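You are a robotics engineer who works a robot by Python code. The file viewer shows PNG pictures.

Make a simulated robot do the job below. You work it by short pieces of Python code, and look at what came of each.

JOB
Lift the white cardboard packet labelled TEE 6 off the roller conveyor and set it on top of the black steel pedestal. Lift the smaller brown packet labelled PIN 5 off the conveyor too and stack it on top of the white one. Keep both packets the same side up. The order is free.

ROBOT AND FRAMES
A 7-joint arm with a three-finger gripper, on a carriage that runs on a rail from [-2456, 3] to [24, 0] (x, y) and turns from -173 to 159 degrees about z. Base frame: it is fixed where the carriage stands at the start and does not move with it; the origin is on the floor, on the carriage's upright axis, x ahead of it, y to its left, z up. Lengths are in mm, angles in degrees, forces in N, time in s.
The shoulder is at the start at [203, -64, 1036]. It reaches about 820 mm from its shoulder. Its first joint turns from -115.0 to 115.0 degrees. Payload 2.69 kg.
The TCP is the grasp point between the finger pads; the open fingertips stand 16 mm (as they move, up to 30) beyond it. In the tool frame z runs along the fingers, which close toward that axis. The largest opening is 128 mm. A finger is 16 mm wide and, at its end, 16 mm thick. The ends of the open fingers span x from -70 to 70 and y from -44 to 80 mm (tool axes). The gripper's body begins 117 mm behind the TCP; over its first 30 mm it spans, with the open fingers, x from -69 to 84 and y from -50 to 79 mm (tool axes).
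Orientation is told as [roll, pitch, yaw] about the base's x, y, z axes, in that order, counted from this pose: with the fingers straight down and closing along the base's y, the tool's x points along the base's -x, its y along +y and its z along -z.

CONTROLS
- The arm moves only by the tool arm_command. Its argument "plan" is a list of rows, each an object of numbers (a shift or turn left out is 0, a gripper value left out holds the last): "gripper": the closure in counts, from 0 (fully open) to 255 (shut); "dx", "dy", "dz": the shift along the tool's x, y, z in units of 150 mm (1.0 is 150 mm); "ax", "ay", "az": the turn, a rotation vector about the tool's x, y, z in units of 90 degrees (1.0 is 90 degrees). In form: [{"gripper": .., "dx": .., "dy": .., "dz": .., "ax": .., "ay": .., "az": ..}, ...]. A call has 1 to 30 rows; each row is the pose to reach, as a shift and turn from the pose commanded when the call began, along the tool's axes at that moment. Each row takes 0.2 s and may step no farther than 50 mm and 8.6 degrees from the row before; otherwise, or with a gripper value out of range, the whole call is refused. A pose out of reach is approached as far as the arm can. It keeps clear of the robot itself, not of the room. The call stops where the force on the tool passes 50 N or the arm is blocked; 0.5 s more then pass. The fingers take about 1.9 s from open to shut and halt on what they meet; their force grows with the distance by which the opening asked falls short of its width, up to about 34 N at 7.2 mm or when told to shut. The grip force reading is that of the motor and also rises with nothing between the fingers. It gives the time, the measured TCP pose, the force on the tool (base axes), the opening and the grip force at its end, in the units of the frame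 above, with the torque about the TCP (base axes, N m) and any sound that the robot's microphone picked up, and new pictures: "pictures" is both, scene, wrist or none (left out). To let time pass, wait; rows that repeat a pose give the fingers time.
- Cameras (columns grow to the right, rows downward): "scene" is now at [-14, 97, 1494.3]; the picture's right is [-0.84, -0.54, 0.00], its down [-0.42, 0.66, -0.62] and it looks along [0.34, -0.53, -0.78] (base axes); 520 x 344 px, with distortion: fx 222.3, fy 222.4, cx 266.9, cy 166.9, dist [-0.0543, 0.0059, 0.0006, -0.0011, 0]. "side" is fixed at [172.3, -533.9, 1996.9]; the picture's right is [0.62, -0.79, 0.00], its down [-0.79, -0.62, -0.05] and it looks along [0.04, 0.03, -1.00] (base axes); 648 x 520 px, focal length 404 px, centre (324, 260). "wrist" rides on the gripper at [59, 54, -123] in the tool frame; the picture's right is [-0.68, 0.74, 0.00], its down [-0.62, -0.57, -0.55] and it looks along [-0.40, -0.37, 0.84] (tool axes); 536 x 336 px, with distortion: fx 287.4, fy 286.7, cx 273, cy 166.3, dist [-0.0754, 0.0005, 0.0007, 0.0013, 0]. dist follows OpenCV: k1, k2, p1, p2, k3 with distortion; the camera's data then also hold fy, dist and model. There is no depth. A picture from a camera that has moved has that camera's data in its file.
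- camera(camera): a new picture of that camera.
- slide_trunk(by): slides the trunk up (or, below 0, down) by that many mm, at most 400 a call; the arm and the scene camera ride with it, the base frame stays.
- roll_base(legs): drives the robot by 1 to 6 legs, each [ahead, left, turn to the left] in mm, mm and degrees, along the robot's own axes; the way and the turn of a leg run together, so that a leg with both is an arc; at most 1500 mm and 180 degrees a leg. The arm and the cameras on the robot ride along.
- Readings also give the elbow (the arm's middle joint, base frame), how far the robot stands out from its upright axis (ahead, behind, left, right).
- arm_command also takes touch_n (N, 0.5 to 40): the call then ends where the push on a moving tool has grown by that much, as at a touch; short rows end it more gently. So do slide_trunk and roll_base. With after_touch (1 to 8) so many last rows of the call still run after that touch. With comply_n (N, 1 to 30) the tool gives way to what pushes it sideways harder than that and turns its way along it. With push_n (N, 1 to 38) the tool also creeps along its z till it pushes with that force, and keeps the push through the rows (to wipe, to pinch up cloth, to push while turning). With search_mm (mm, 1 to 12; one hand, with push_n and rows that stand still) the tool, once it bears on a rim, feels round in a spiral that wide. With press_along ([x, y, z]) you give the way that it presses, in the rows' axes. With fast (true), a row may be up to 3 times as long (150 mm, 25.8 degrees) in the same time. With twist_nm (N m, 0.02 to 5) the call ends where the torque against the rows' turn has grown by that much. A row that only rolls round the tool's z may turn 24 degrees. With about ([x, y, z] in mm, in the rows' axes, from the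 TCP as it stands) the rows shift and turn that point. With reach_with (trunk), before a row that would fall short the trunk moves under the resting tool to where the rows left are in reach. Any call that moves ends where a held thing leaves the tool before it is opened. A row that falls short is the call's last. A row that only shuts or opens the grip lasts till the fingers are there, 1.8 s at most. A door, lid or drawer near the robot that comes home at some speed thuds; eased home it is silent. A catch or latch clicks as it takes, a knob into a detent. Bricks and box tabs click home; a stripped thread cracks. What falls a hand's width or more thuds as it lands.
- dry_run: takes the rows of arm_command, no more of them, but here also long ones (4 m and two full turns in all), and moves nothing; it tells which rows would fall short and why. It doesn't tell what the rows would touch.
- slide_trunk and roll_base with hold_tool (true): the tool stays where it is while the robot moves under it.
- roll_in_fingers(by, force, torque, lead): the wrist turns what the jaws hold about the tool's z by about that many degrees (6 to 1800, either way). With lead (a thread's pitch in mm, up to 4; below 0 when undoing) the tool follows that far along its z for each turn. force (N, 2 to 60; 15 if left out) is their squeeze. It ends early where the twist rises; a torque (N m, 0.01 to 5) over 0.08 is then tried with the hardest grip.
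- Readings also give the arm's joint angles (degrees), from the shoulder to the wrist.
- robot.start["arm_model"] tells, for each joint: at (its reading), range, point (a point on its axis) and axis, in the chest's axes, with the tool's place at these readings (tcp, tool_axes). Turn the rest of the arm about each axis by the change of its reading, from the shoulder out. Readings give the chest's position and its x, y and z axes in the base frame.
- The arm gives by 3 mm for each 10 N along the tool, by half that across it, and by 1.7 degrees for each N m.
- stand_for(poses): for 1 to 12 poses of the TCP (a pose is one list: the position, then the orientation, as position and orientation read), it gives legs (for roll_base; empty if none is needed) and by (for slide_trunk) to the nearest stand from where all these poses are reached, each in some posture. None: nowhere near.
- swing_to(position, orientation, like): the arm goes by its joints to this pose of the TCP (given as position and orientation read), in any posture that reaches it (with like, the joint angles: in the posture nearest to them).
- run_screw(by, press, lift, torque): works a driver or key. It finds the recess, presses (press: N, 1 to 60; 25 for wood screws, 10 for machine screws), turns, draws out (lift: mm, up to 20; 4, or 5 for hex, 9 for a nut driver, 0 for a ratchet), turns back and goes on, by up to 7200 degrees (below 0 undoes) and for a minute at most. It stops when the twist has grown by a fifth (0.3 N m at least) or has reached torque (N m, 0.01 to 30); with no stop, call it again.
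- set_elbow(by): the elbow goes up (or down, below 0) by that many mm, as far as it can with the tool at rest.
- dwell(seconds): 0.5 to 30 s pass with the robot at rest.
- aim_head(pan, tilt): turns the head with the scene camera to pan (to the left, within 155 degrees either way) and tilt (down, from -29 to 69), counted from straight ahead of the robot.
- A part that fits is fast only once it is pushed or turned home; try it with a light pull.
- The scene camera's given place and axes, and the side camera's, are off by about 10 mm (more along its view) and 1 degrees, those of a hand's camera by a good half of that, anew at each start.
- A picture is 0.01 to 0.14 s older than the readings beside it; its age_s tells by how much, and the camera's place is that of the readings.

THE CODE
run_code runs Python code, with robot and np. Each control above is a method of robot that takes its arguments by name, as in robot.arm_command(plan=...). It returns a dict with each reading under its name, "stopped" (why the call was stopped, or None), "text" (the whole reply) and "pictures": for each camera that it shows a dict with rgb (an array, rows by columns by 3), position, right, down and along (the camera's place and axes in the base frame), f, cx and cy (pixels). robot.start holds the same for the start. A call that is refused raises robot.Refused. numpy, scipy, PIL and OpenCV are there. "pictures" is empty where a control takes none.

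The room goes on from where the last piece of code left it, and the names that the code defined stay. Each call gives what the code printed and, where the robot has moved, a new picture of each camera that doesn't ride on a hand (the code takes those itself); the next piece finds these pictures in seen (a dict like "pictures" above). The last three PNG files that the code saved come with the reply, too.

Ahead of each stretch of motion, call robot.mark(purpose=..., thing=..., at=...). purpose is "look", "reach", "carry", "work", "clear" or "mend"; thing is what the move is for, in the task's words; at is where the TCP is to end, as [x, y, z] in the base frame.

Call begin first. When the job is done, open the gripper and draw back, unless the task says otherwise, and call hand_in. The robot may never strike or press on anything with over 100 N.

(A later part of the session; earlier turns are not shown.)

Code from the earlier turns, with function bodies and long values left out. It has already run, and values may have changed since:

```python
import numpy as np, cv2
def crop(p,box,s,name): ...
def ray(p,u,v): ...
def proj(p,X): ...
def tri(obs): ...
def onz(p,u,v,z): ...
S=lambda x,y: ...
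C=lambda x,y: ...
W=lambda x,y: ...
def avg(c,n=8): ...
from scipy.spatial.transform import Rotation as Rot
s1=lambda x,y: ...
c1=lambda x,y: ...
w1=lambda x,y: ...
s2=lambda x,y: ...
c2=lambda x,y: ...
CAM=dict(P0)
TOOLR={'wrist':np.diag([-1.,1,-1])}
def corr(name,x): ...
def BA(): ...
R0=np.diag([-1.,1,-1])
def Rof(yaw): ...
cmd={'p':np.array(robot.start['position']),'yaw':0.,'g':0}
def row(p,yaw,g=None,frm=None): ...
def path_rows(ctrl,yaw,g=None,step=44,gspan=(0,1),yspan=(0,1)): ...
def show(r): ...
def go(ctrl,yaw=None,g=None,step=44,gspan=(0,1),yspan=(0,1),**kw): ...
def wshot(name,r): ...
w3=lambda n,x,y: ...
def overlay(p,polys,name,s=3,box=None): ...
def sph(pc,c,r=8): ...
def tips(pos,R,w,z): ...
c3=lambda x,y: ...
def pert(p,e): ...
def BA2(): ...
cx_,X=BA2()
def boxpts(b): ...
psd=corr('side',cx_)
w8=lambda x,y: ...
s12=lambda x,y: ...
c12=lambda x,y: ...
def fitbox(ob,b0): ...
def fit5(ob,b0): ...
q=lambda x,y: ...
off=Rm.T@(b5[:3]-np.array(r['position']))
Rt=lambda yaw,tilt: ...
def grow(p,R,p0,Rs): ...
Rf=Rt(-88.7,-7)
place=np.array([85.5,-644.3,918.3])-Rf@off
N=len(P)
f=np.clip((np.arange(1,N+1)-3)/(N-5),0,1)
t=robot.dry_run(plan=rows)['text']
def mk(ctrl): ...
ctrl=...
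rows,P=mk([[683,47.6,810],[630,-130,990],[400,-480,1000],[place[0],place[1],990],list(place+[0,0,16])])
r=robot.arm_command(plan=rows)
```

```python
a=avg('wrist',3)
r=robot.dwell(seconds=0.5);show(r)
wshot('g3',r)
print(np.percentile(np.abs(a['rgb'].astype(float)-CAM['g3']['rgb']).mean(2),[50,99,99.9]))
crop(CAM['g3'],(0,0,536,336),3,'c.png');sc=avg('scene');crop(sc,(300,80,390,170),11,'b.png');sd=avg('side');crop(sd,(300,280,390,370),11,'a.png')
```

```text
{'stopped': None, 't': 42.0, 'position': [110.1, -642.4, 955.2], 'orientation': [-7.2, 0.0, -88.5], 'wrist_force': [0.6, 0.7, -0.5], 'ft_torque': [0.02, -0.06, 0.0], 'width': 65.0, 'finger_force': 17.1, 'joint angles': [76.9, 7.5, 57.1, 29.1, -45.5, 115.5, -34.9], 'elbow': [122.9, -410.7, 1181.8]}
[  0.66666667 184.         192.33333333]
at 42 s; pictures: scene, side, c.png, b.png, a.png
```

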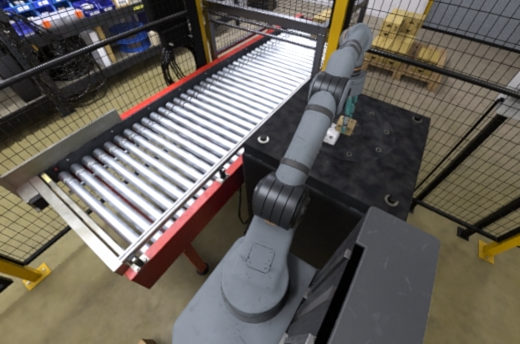

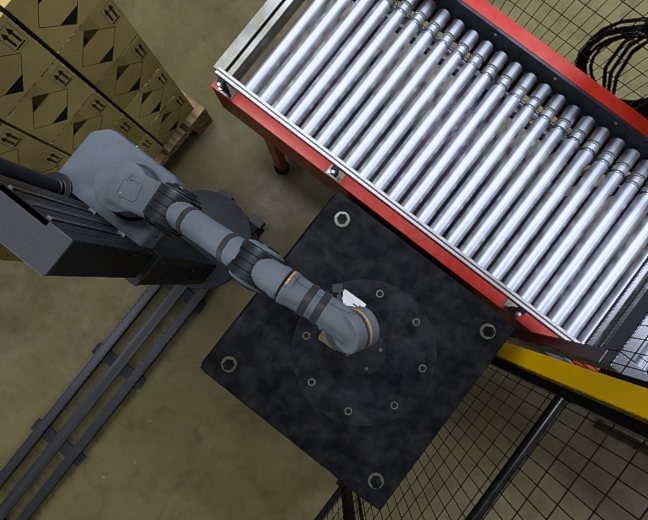

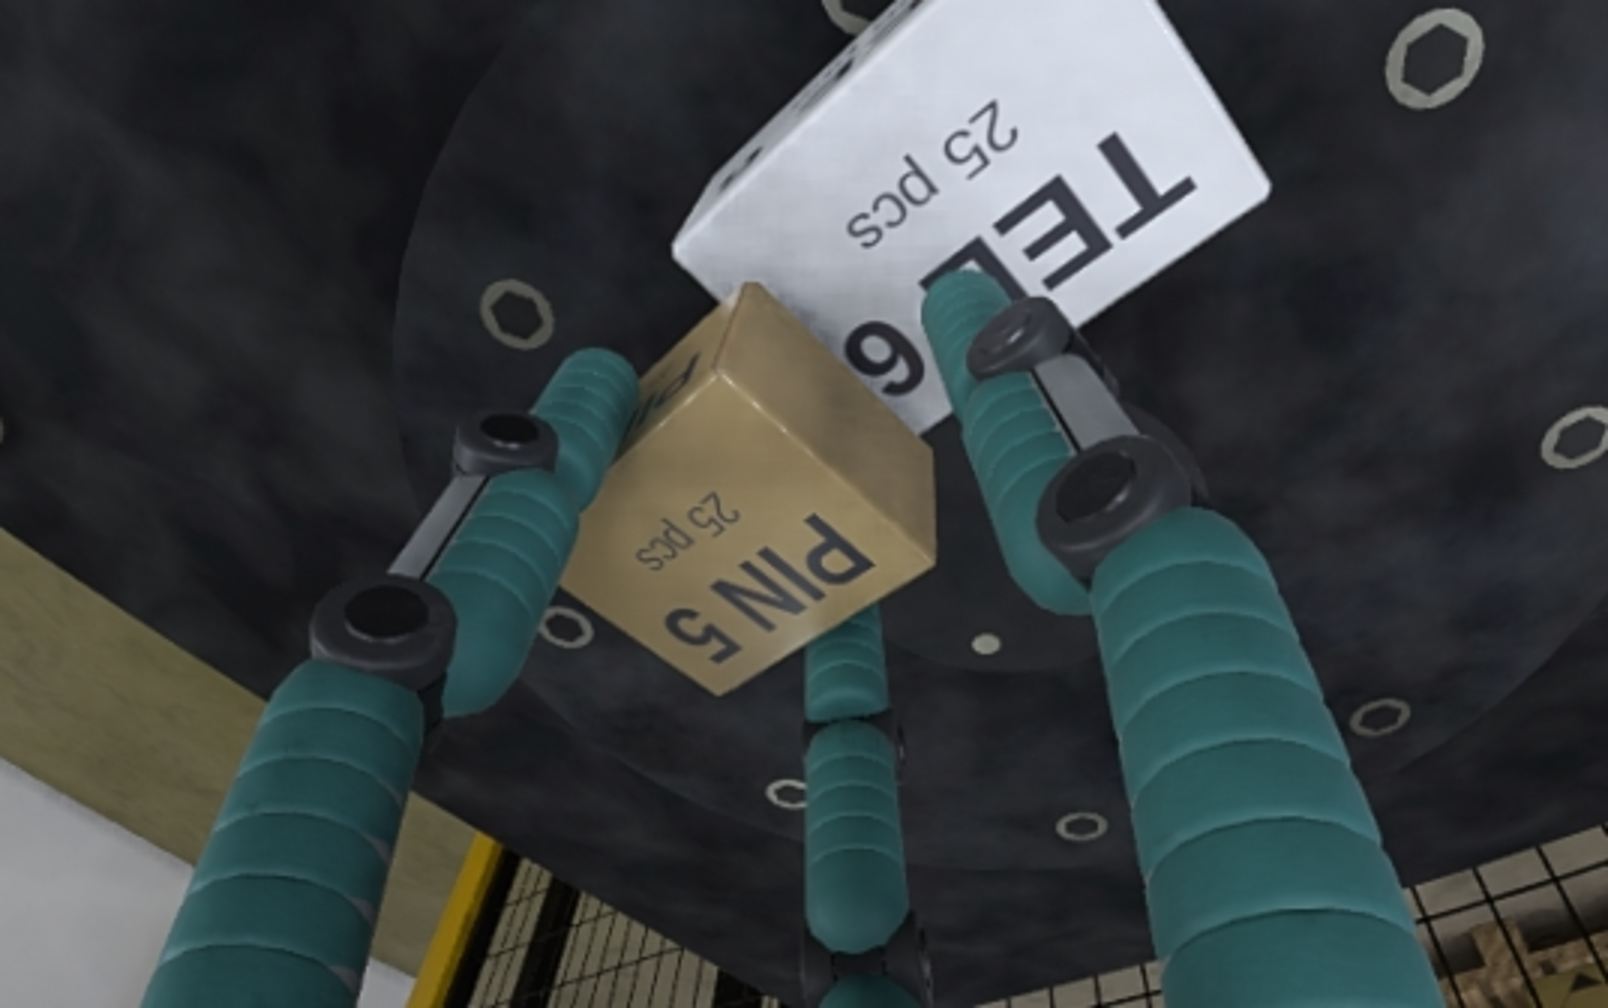

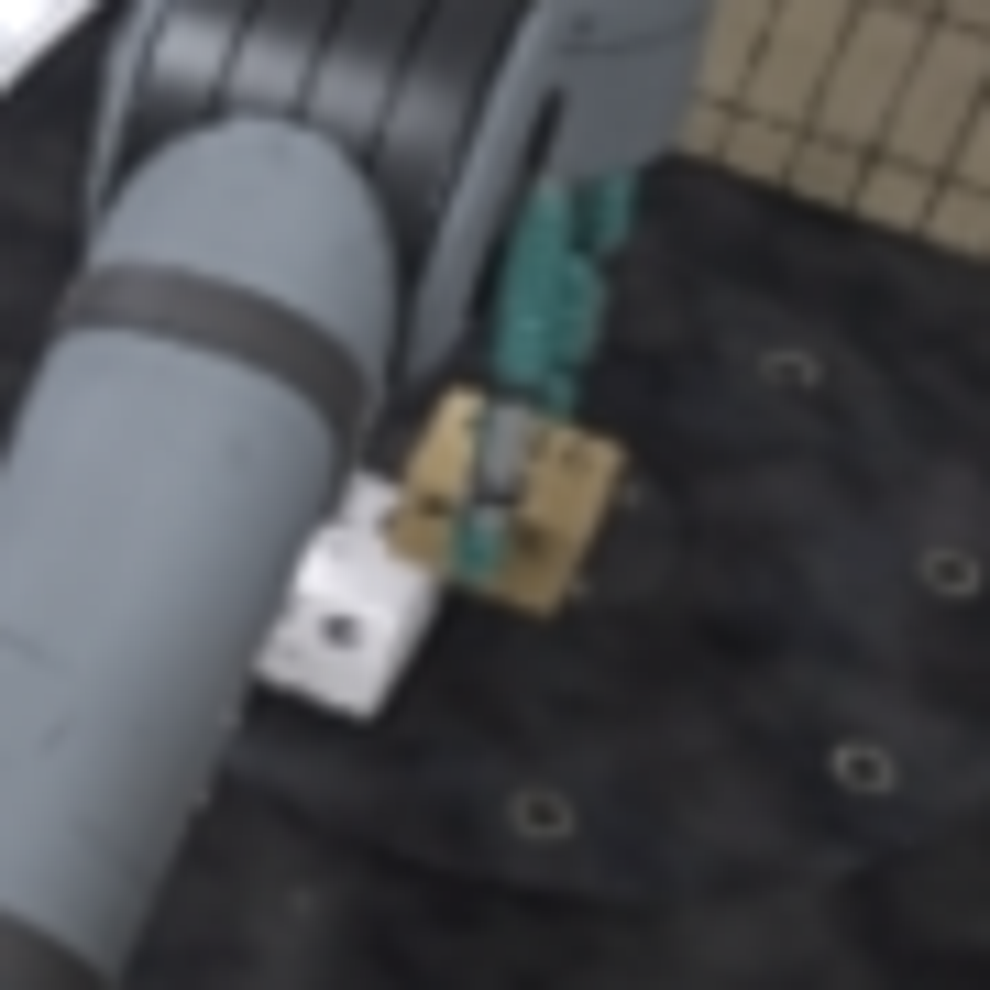

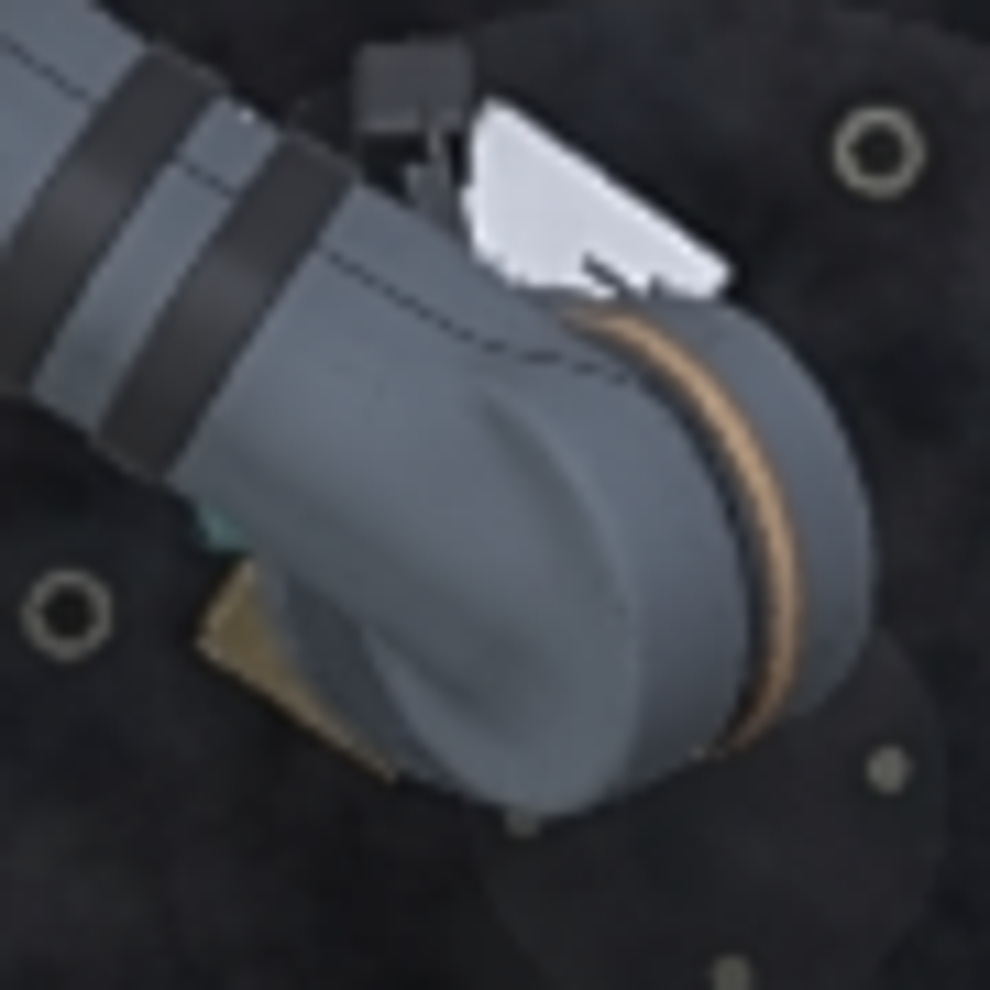

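```python
a=CAM['g3']
r=robot.dwell(seconds=0.5);show(r)
wshot('g3',r)
print(np.percentile(np.abs(a['rgb'].astype(float)-CAM['g3']['rgb']).mean(2),[50,99,99.9]))
pg=corr('g3',cx_)
LR=onz(pg,*w3('',669,252)[1:],900);UL=onz(pg,*w3('',1276,188)[1:],900)
e1=onz(pg,*w3('',922,436)[1:],900);e2=onz(pg,*w3('',1158,0)[1:],900);e3=onz(pg,*w3('',922,0)[1:],900)
print(LR,UL,(LR+UL)/2,np.linalg.norm(LR-UL),e1,e2,e3,np.degrees(np.arctan2(*(UL-e1)[1::-1])),np.degrees(np.arctan2(*(e3-LR)[1::-1])))
print([onz(psd,300+x/11-.5,280+y/11-.5,900) for x,y in[(488,95),(737,272)]],[onz(psd,300+x/14-.5,300+y/14-.5,900) for x,y in[(462,118),(768,347)]])
print([(onz(pg,*w3('',*xy)[1:],X[n][2])-X[n]).round(1) for n,xy in(('d1',(1434,59)),('d7',(516,314)),('e2',(986,643)))])
print('brown',np.array(r['position'])+TOOLR['g3']@off)
crop(CAM['g3'],(0,0,536,336),3,'c.png')
```

```text
{'stopped': None, 't': 42.6, 'position': [110.0, -642.4, 955.2], 'orientation': [-7.2, 0.0, -88.5], 'wrist_force': [0.6, -0.1, -0.6], 'ft_torque': [-0.03, -0.01, -0.02], 'width': 65.0, 'finger_force': 17.0, 'joint angles': [77.0, 7.5, 57.1, 29.1, -45.5, 115.5, -34.9], 'elbow': [122.9, -410.7, 1181.8]}
[ 0.66666667  5.         15.33333333]
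[  99.2 -604.6  900. ] [ 201.4 -669.4  900. ] [ 150.3 -637.   900. ] 121.01190024125724 [ 113.1 -673.9  900. ] [ 199.9 -626.4  900. ] [ 168.3 -600.8  900. ] 2.917419513171245 3.1476827637802174
[array([ 198.4, -596.3,  900. ]), array([ 201.5, -671.8,  900. ])] [array([ 136.8, -604.7,  900. ]), array([ 138.2, -678.7,  900. ])]
[array([-0.5,  0.3,  0. ]), array([ 0.8, -0.7,  0. ]), array([ 0.8,  1. , -0. ])]
brown [  88.21896717 -643.27045926  934.46779246]
at 43 s; pictures: scene, side, c.png
```

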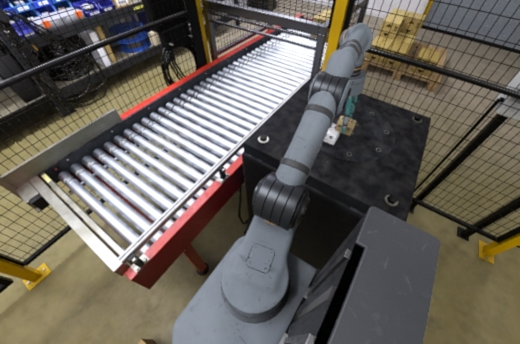

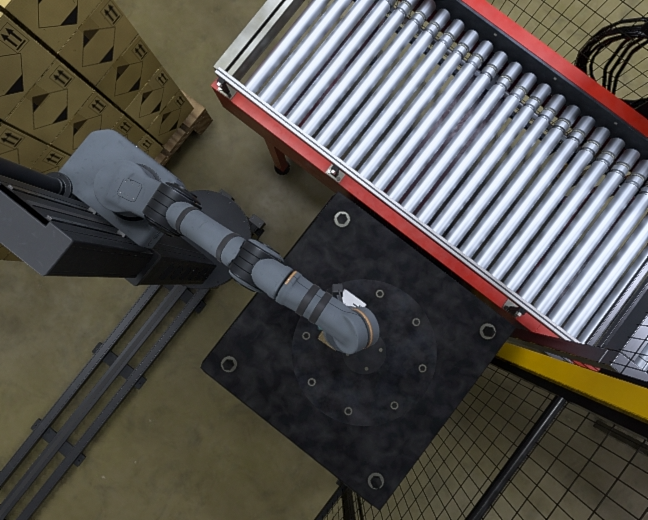

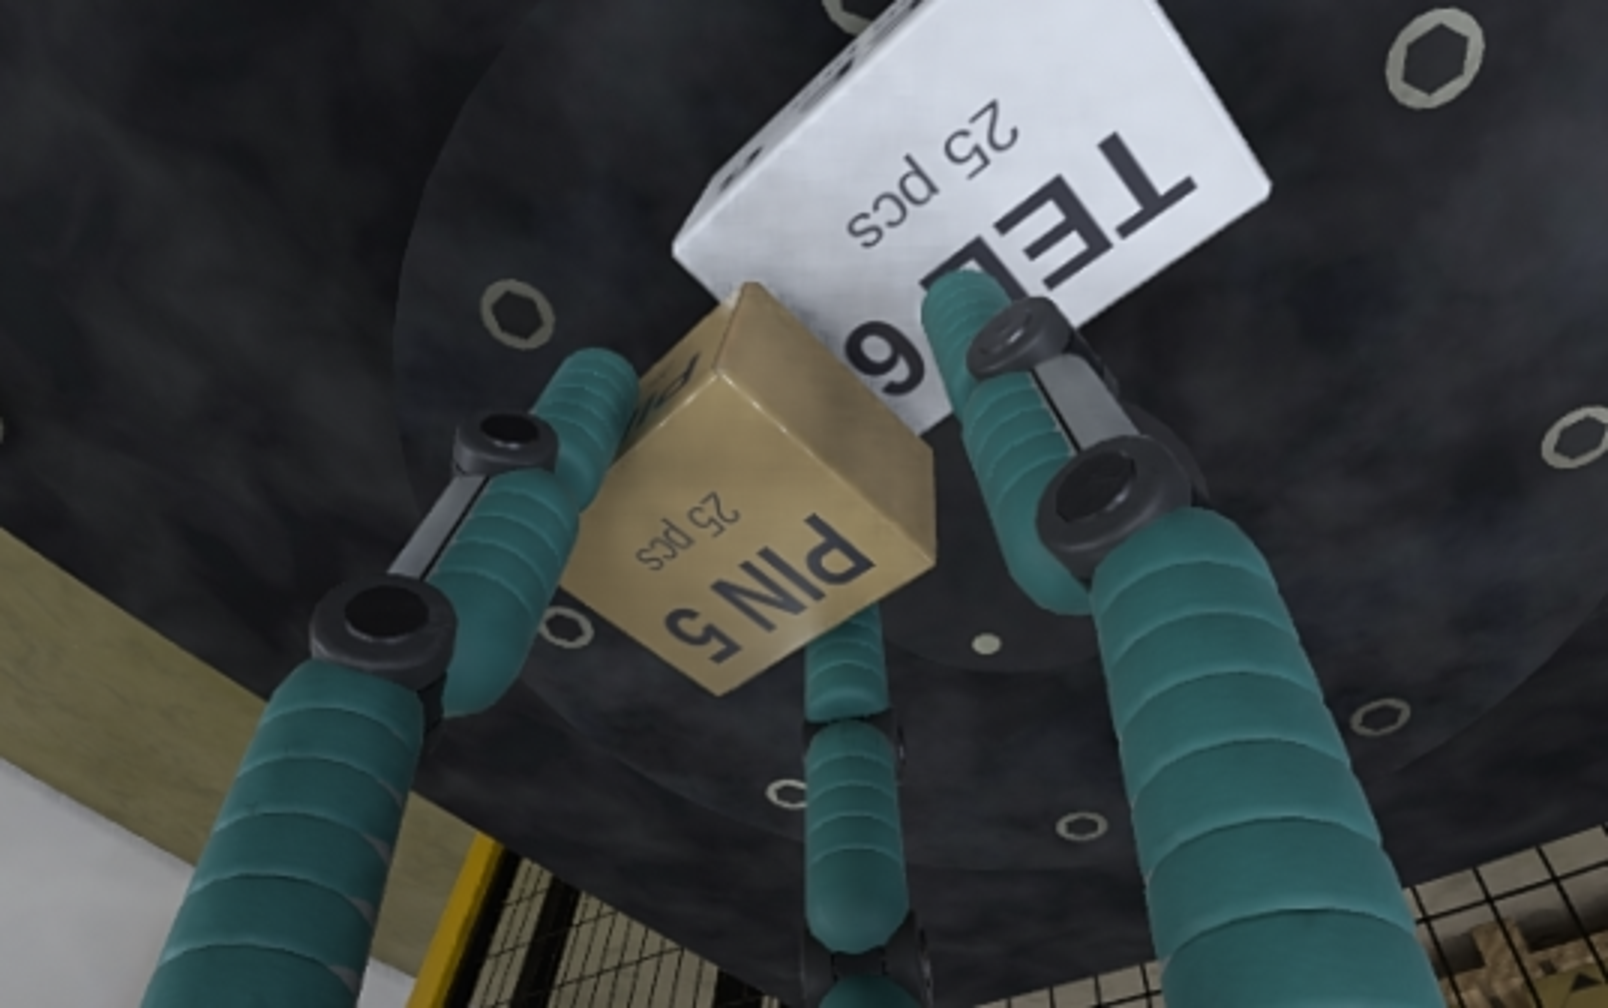

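```python
p0=np.array(r['position']);Rs=Rt(-88.5,-7.1);Rf=Rt(-87.6,-7.1)
place=np.array([150.3,-637,918.3])-Rf@off;print(place)
tg=place+[0,0,9]
rows=[grow(p0+(tg-p0)*[k,k,k*k],Rt(-88.5+.9*k,-7.1),p0,Rs) for k in(.15,.5,.85,1)]
t=robot.dry_run(plan=rows+[grow(place,Rf,p0,Rs)])['text'];print(t)
if t.startswith('every'):
    robot.mark(purpose='carry',thing='brown packet PIN 5',at=[float(v) for v in place])
    r=robot.arm_command(plan=rows);show(r)
    wshot('g4',r);pg=corr('g4',cx_)
    c=np.array(r['position'])+TOOLR['g4']@off;print('brown',c)
    def rect(c,l,w,a,z):
        R=Rot.from_euler('z',a,degrees=True).as_matrix();return np.array([np.r_[c[:2],z]+R@[sx*l/2,sy*w/2,0] for sx,sy in((1,1),(1,-1),(-1,-1),(-1,1))])
    overlay(CAM['g4'],[(pg,rect(np.array([150.3,-637]),98.6,70,3,900),(255,0,0)),(pg,rect(c,60.7,54.2,3,900),(0,255,0))],'c.png');crop(avg('scene'),(300,80,390,170),11,'b.png')
```

```text
[ 172.02848724 -635.78904318  939.07021775]
every row is in reach
{'stopped': None, 't': 43.7, 'position': [170.5, -636.8, 947.6], 'orientation': [-7.1, -0.2, -88.1], 'wrist_force': [0.4, -0.2, -0.6], 'ft_torque': [-0.01, -0.02, 0.01], 'width': 65.0, 'finger_force': 17.0, 'joint angles': [74.5, 3.6, 60.1, 24.6, -47.2, 118.7, -30.9], 'elbow': [158.2, -410.9, 1167.0]}
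brown [ 148.76417639 -637.8937562   926.83095598]
at 44 s; pictures: scene, side, c.png, b.png
```

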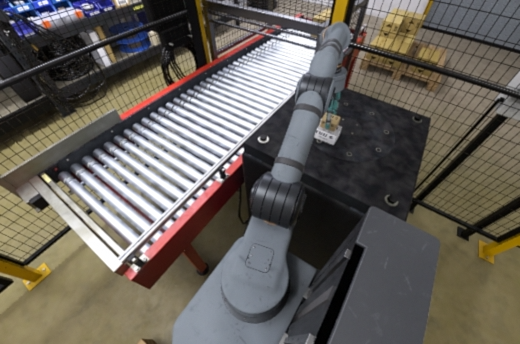

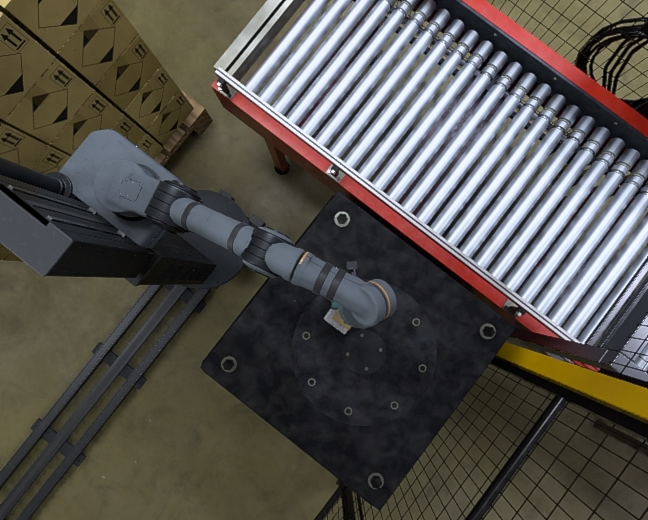

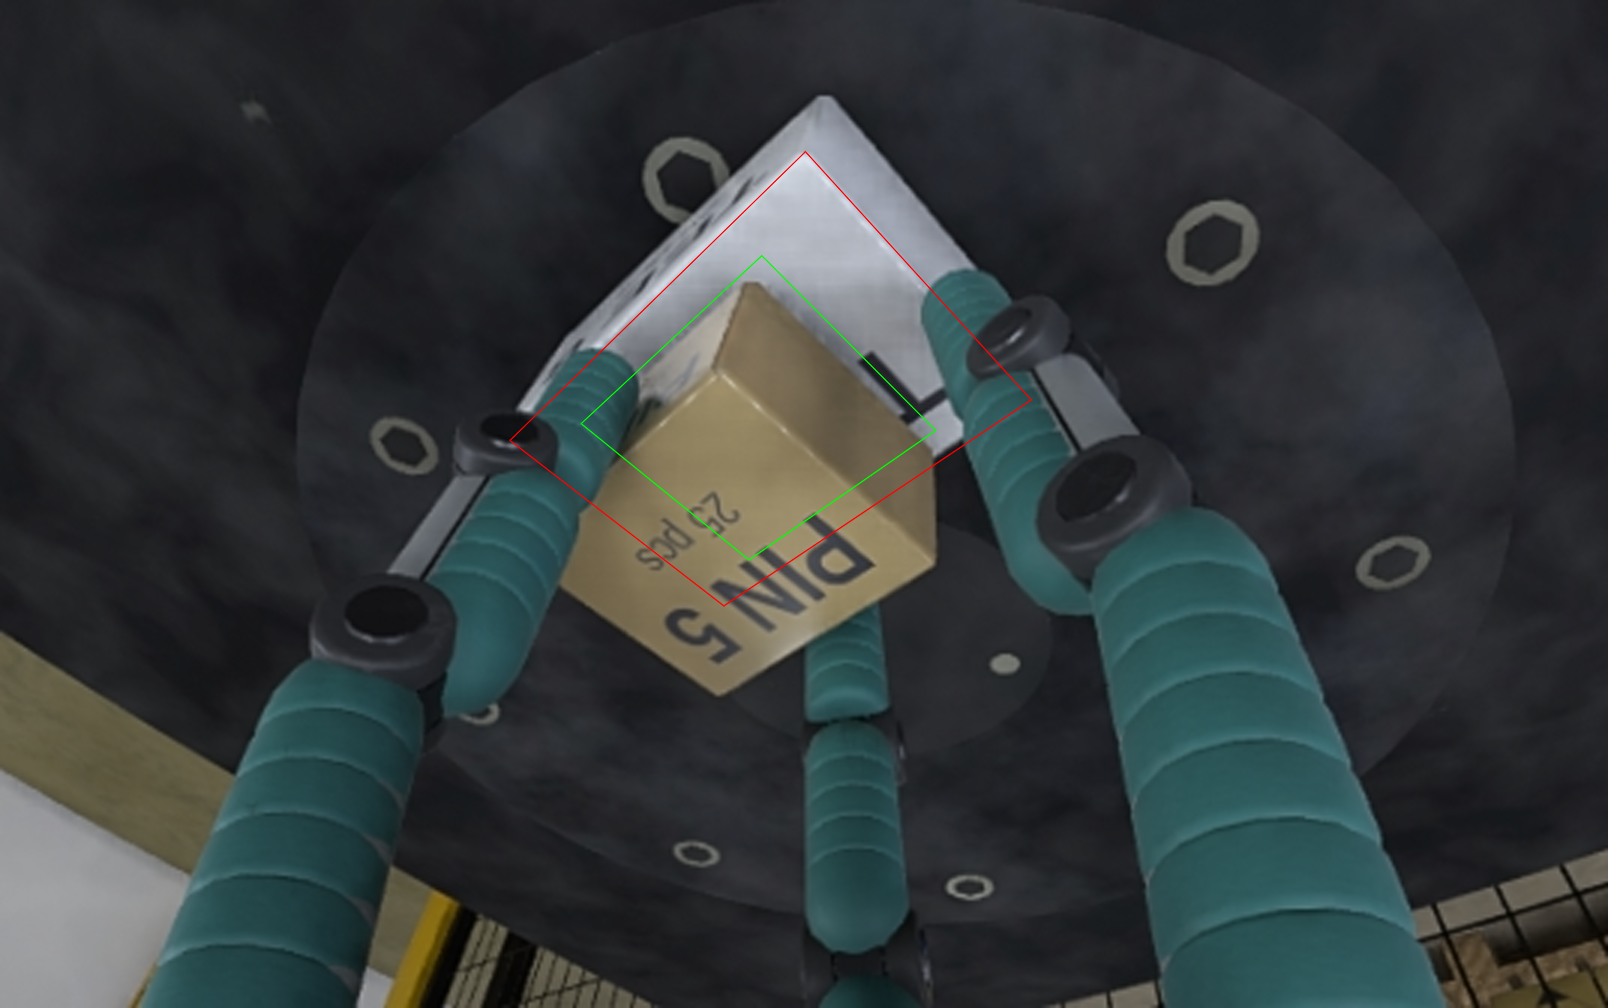

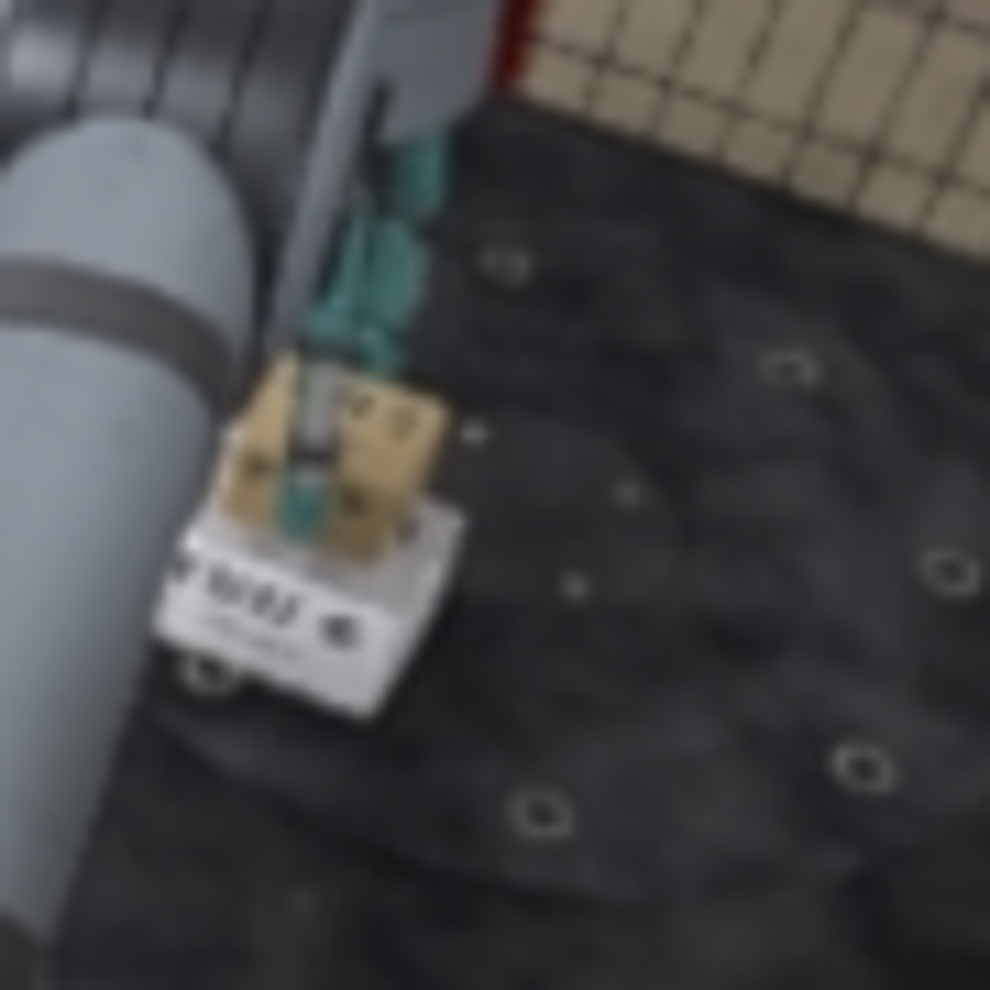

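```python
p0=np.array(r['position']);Rs=Rt(-87.8,-7.1)
rows=[grow(p0+[min(k,3)*.4,min(k,3)*.25,-2*k],Rs,p0,Rs) for k in range(1,10)]
r=robot.arm_command(plan=rows,touch_n=3.5);print(r['text'])
wshot('g5',r);crop(CAM['g5'],(0,0,536,336),3,'c.png');crop(avg('scene'),(300,80,390,170),11,'b.png')
```

```text
t: 45.4
position: [171.8, -636.9, 941.2]
orientation: [-7.0, -0.2, -87.6]
wrist_force: [0.2, -0.1, 0.6]
ft_torque: [-0.03, 0.0, 0.0]
width: 65.0
finger_force: 17.1
joint angles: [73.0, 5.3, 59.4, 27.6, -45.3, 115.4, -29.6]
elbow: [157.4, -411.5, 1170.5]
joints allow a turn about the tool's z of: [210.0, -140.0]
trunk travel left (down, up): [-673.0, 317.0]
robot x, y, heading: [-2.3, 0.1, -0.1]
stands out: [265.0, 2666.0, 232.0, 705.0]
chest position: [0.6, 0.0, 1055.3]
chest axes: [[1.0, 0.0, 0.0], [0.0, 1.0, 0.0], [0.0, 0.0, 1.0]]
head pan, tilt: [-57.3, 51.3]
stopped in row 6: the force on the tool changed by as much as was asked; the commanded pose now lies on the row's line, as far along as the tool got
at 45 s; pictures: scene, side, c.png, b.png
```

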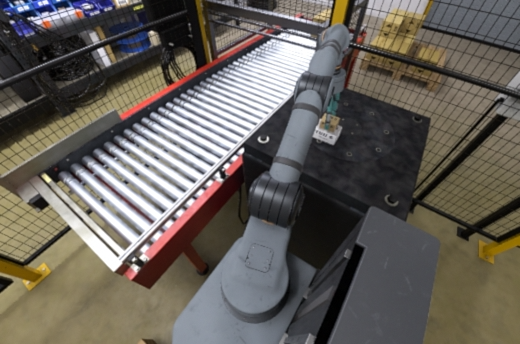

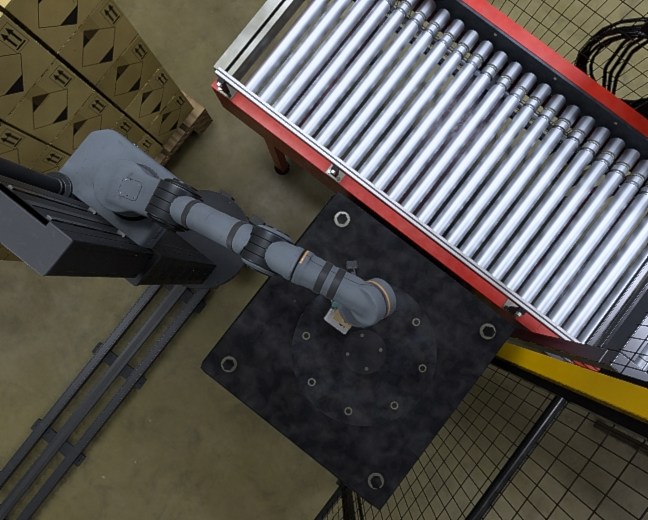

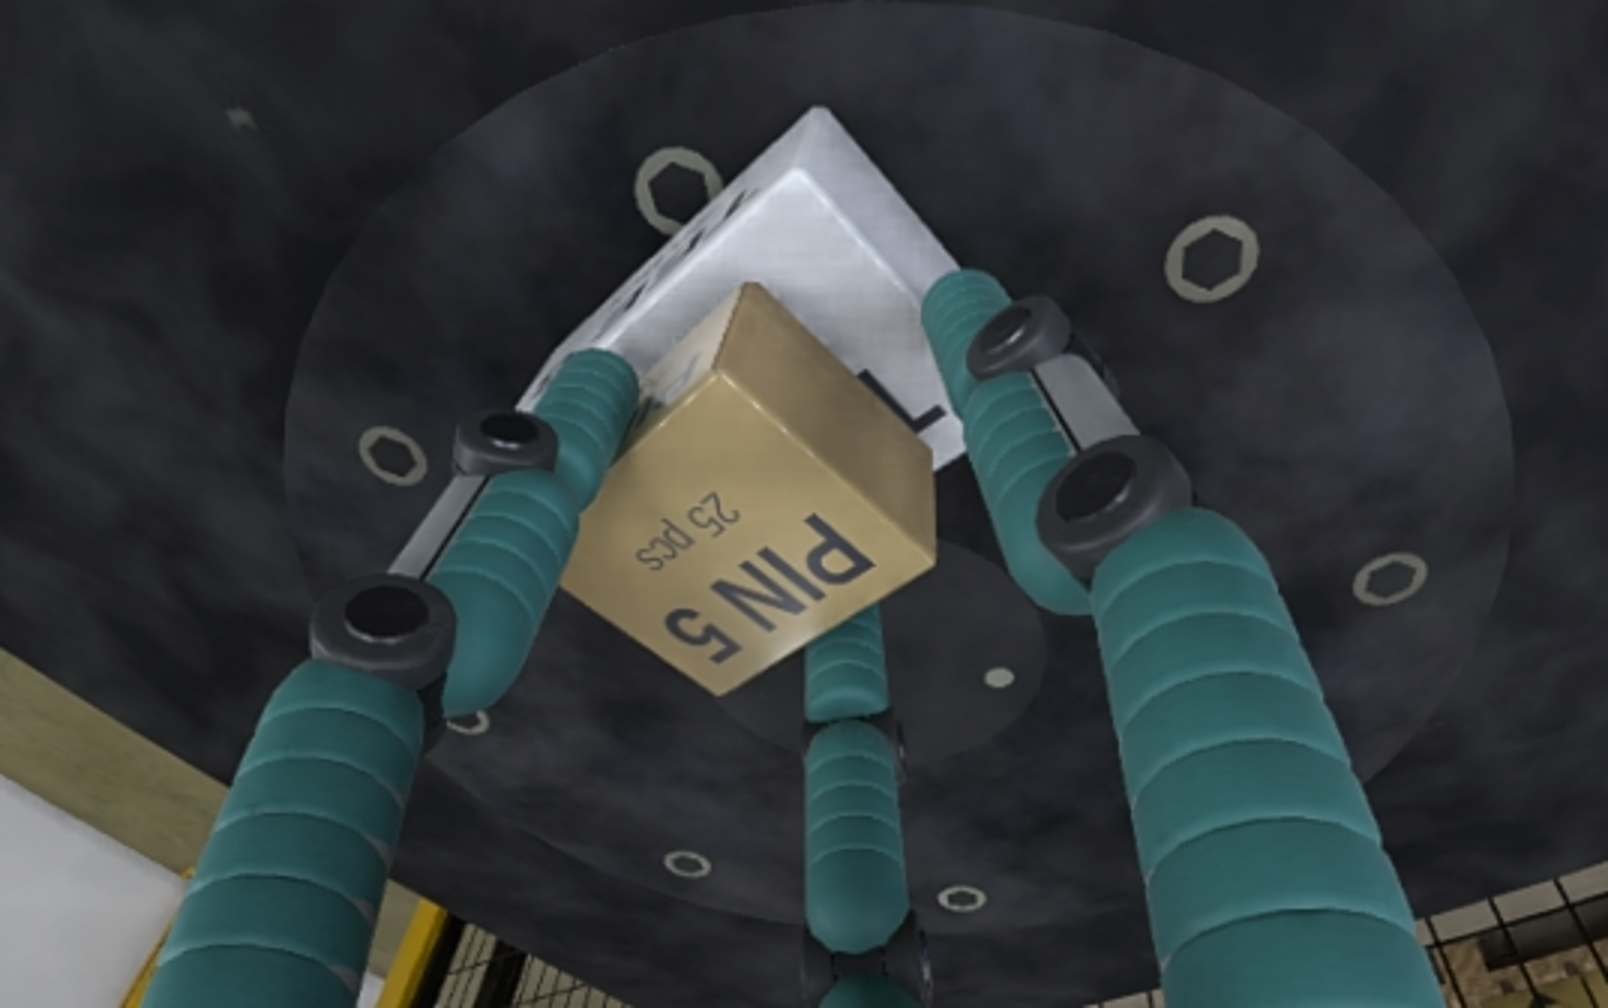

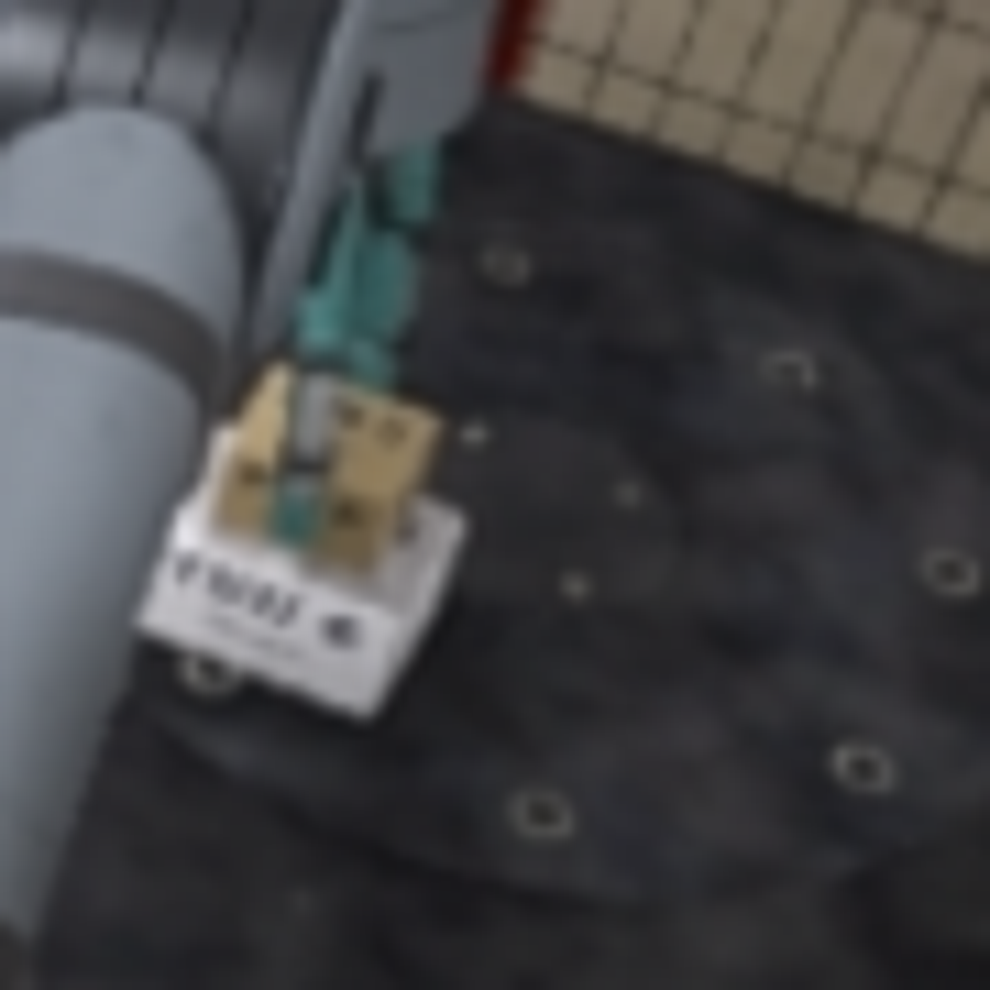

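```python
robot.mark(purpose='clear',thing='brown packet PIN 5',at=[172,-637,1101])
r=robot.arm_command(plan=[{'gripper':60}]);show(r)
if r['width']>88:
    r=robot.slide_trunk(by=160);print(r['text'])
wshot('g6',r);crop(CAM['g6'],(0,0,536,336),3,'c.png');sc=avg('scene');crop(sc,(270,90,380,200),9,'b.png');sd=avg('side');crop(sd,(300,270,390,360),11,'a.png')
```

```text
{'stopped': None, 't': 46.3, 'position': [171.8, -636.9, 941.2], 'orientation': [-7.0, -0.1, -87.6], 'wrist_force': [-1.1, -0.3, -0.8], 'ft_torque': [0.02, -0.01, -0.02], 'width': 97.7, 'finger_force': 0.0, 'joint angles': [73.0, 5.3, 59.3, 27.7, -45.3, 115.3, -29.5], 'elbow': [157.4, -411.5, 1170.5]}
t: 48.8
position: [172.5, -636.4, 1099.6]
orientation: [-7.0, 0.1, -87.6]
wrist_force: [0.3, 0.1, 0.4]
ft_torque: [0.02, -0.01, -0.01]
width: 97.7
finger_force: 0.0
joint angles: [71.7, 7.2, 59.2, 28.2, -45.0, 114.8, -29.6]
elbow: [162.3, -407.5, 1332.7]
trunk travel left (down, up): [-833.0, 157.0]
robot x, y, heading: [-2.3, 0.1, -0.1]
stands out: [265.0, 2666.0, 232.0, 706.0]
chest position: [0.7, -1.2, 1215.4]
chest axes: [[1.0, 0.0, -0.0001], [0.0, 1.0, 0.0002], [0.0001, -0.0002, 1.0]]
head pan, tilt: [-57.3, 51.3]
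at 49 s; pictures: scene, side, c.png, b.png, a.png
```

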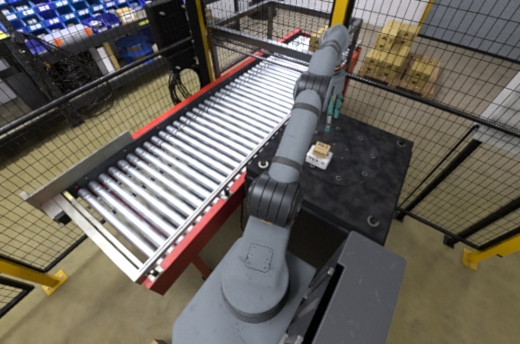

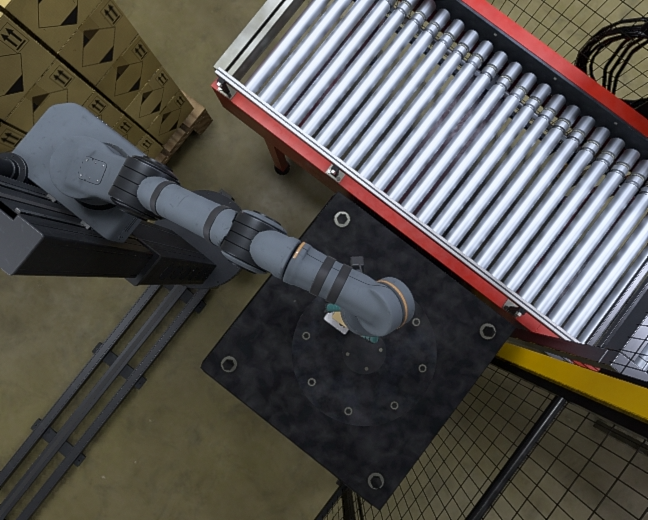

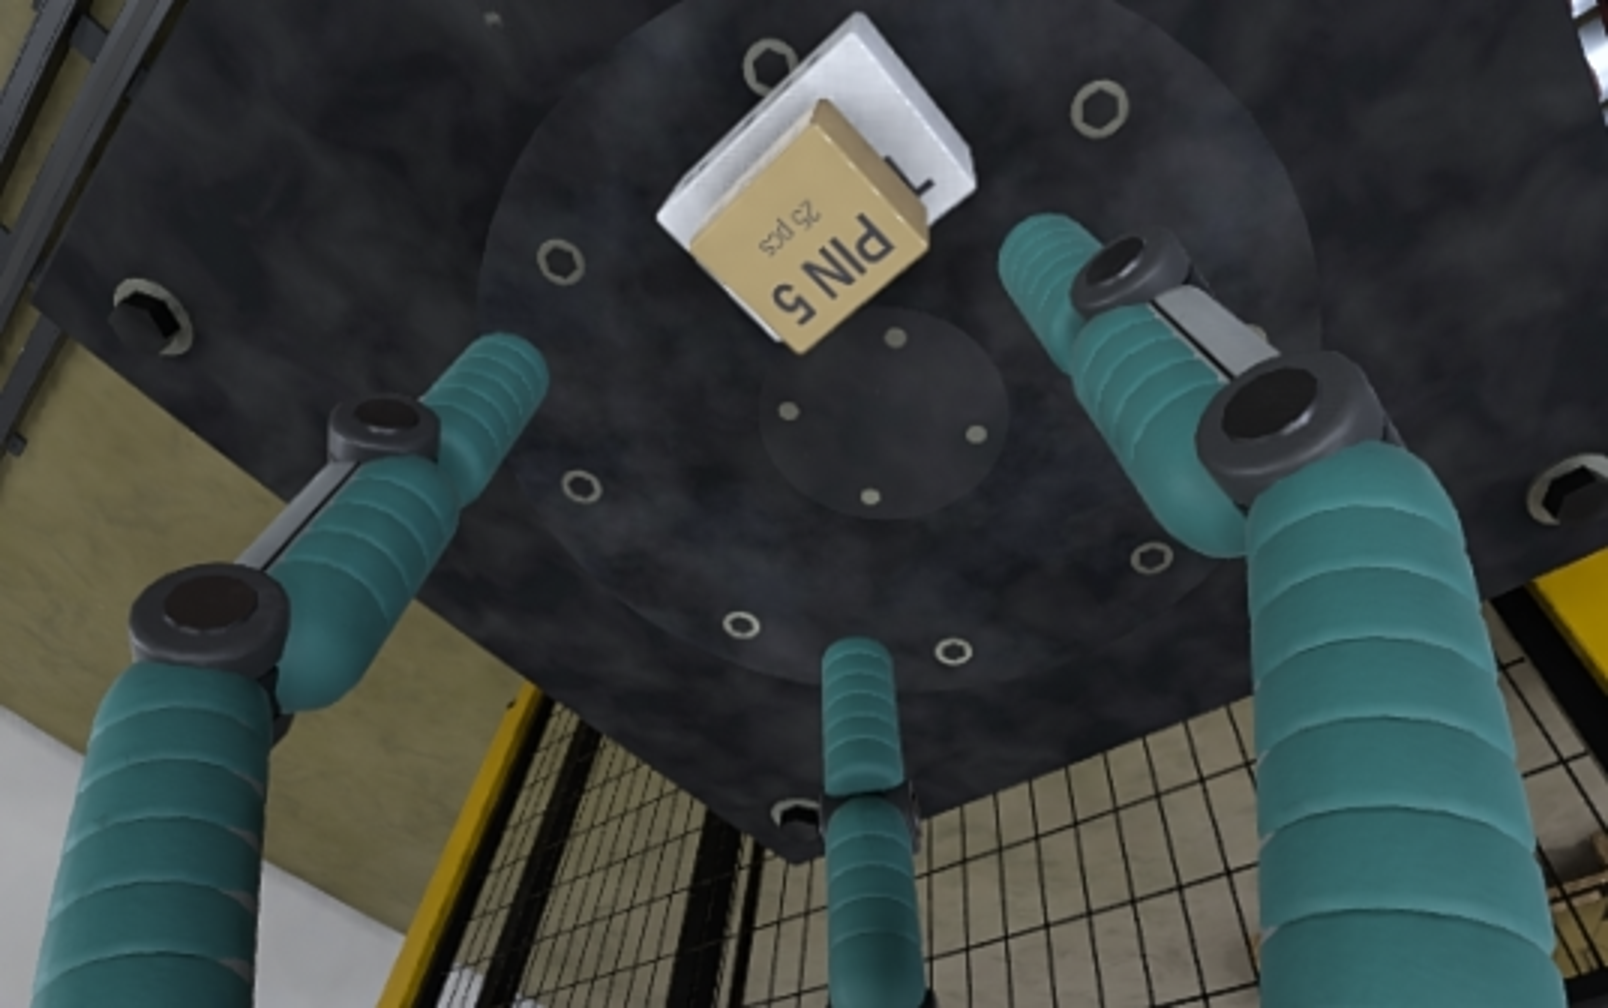

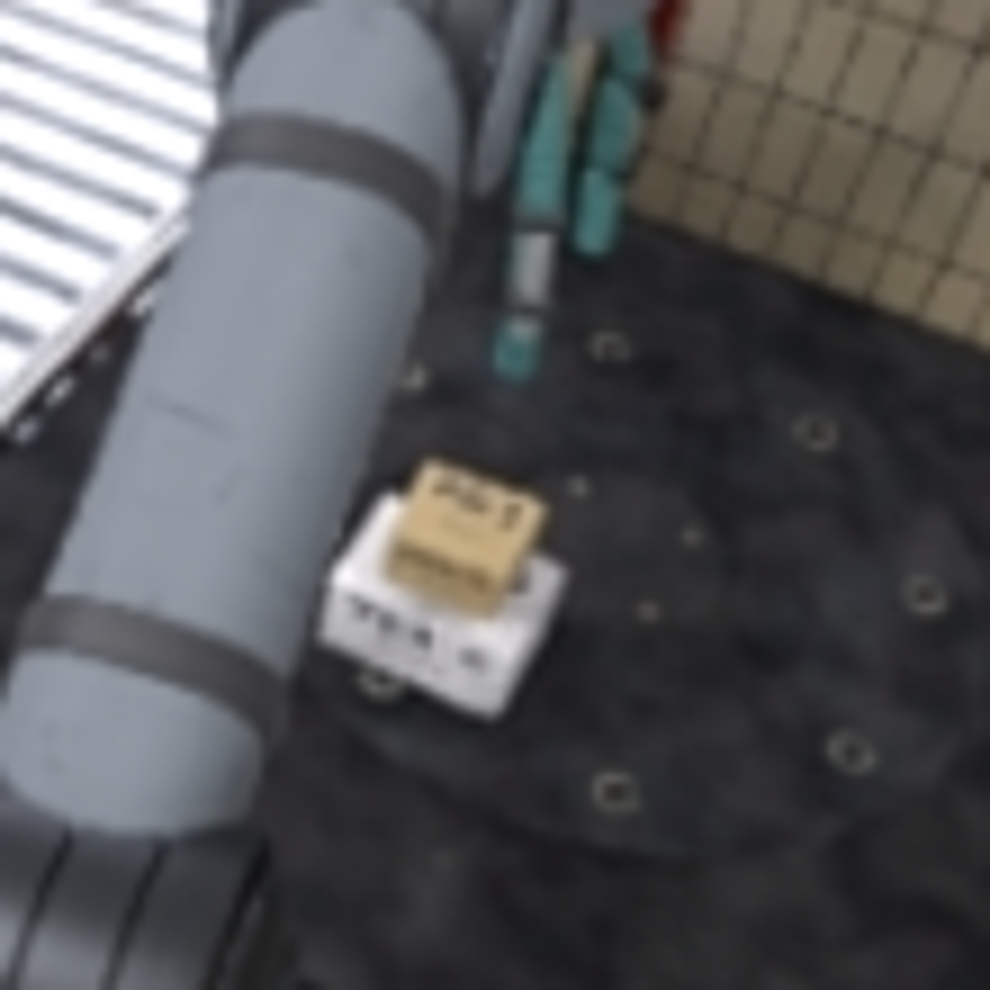

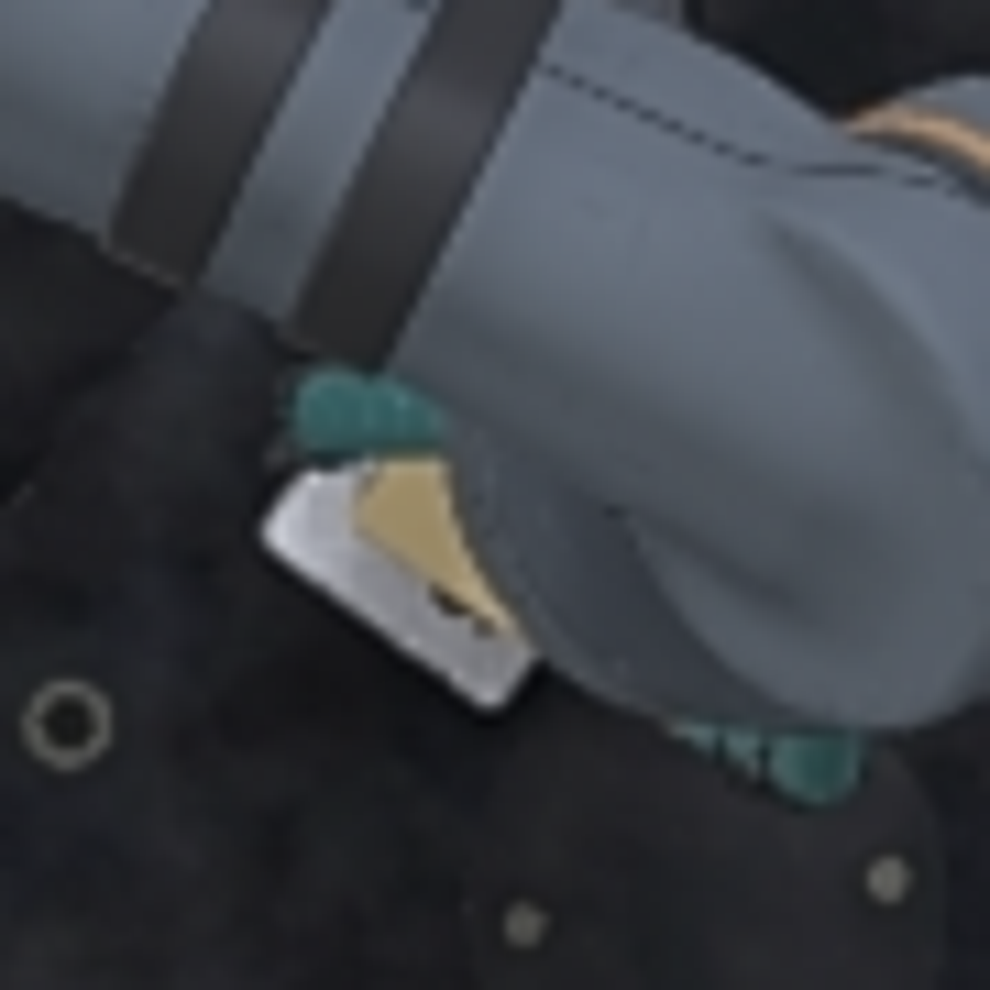

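```python
a=CAM['g6'];r=robot.dwell(seconds=1.5);wshot('g7',r)
print(np.percentile(np.abs(a['rgb'].astype(float)-CAM['g7']['rgb']).mean(2),[50,99,99.9]))
pg=corr('g7',cx_)
print('brown',(onz(pg,*w3('',688,246)[1:],937)+onz(pg,*w3('',931,245)[1:],937))/2,'white',(onz(pg,*w3('',655,216)[1:],900.5)+onz(pg,*w3('',978,186)[1:],900.5))/2)
crop(CAM['g7'],(0,0,536,336),2,'c.png')
```

```text
[ 2.66666667 35.33333333 71.66666667]
brown [ 149.7  -641.55  937.  ] white [ 150.3 -637.8  900.5]
at 50 s; pictures: scene, side, c.png
```

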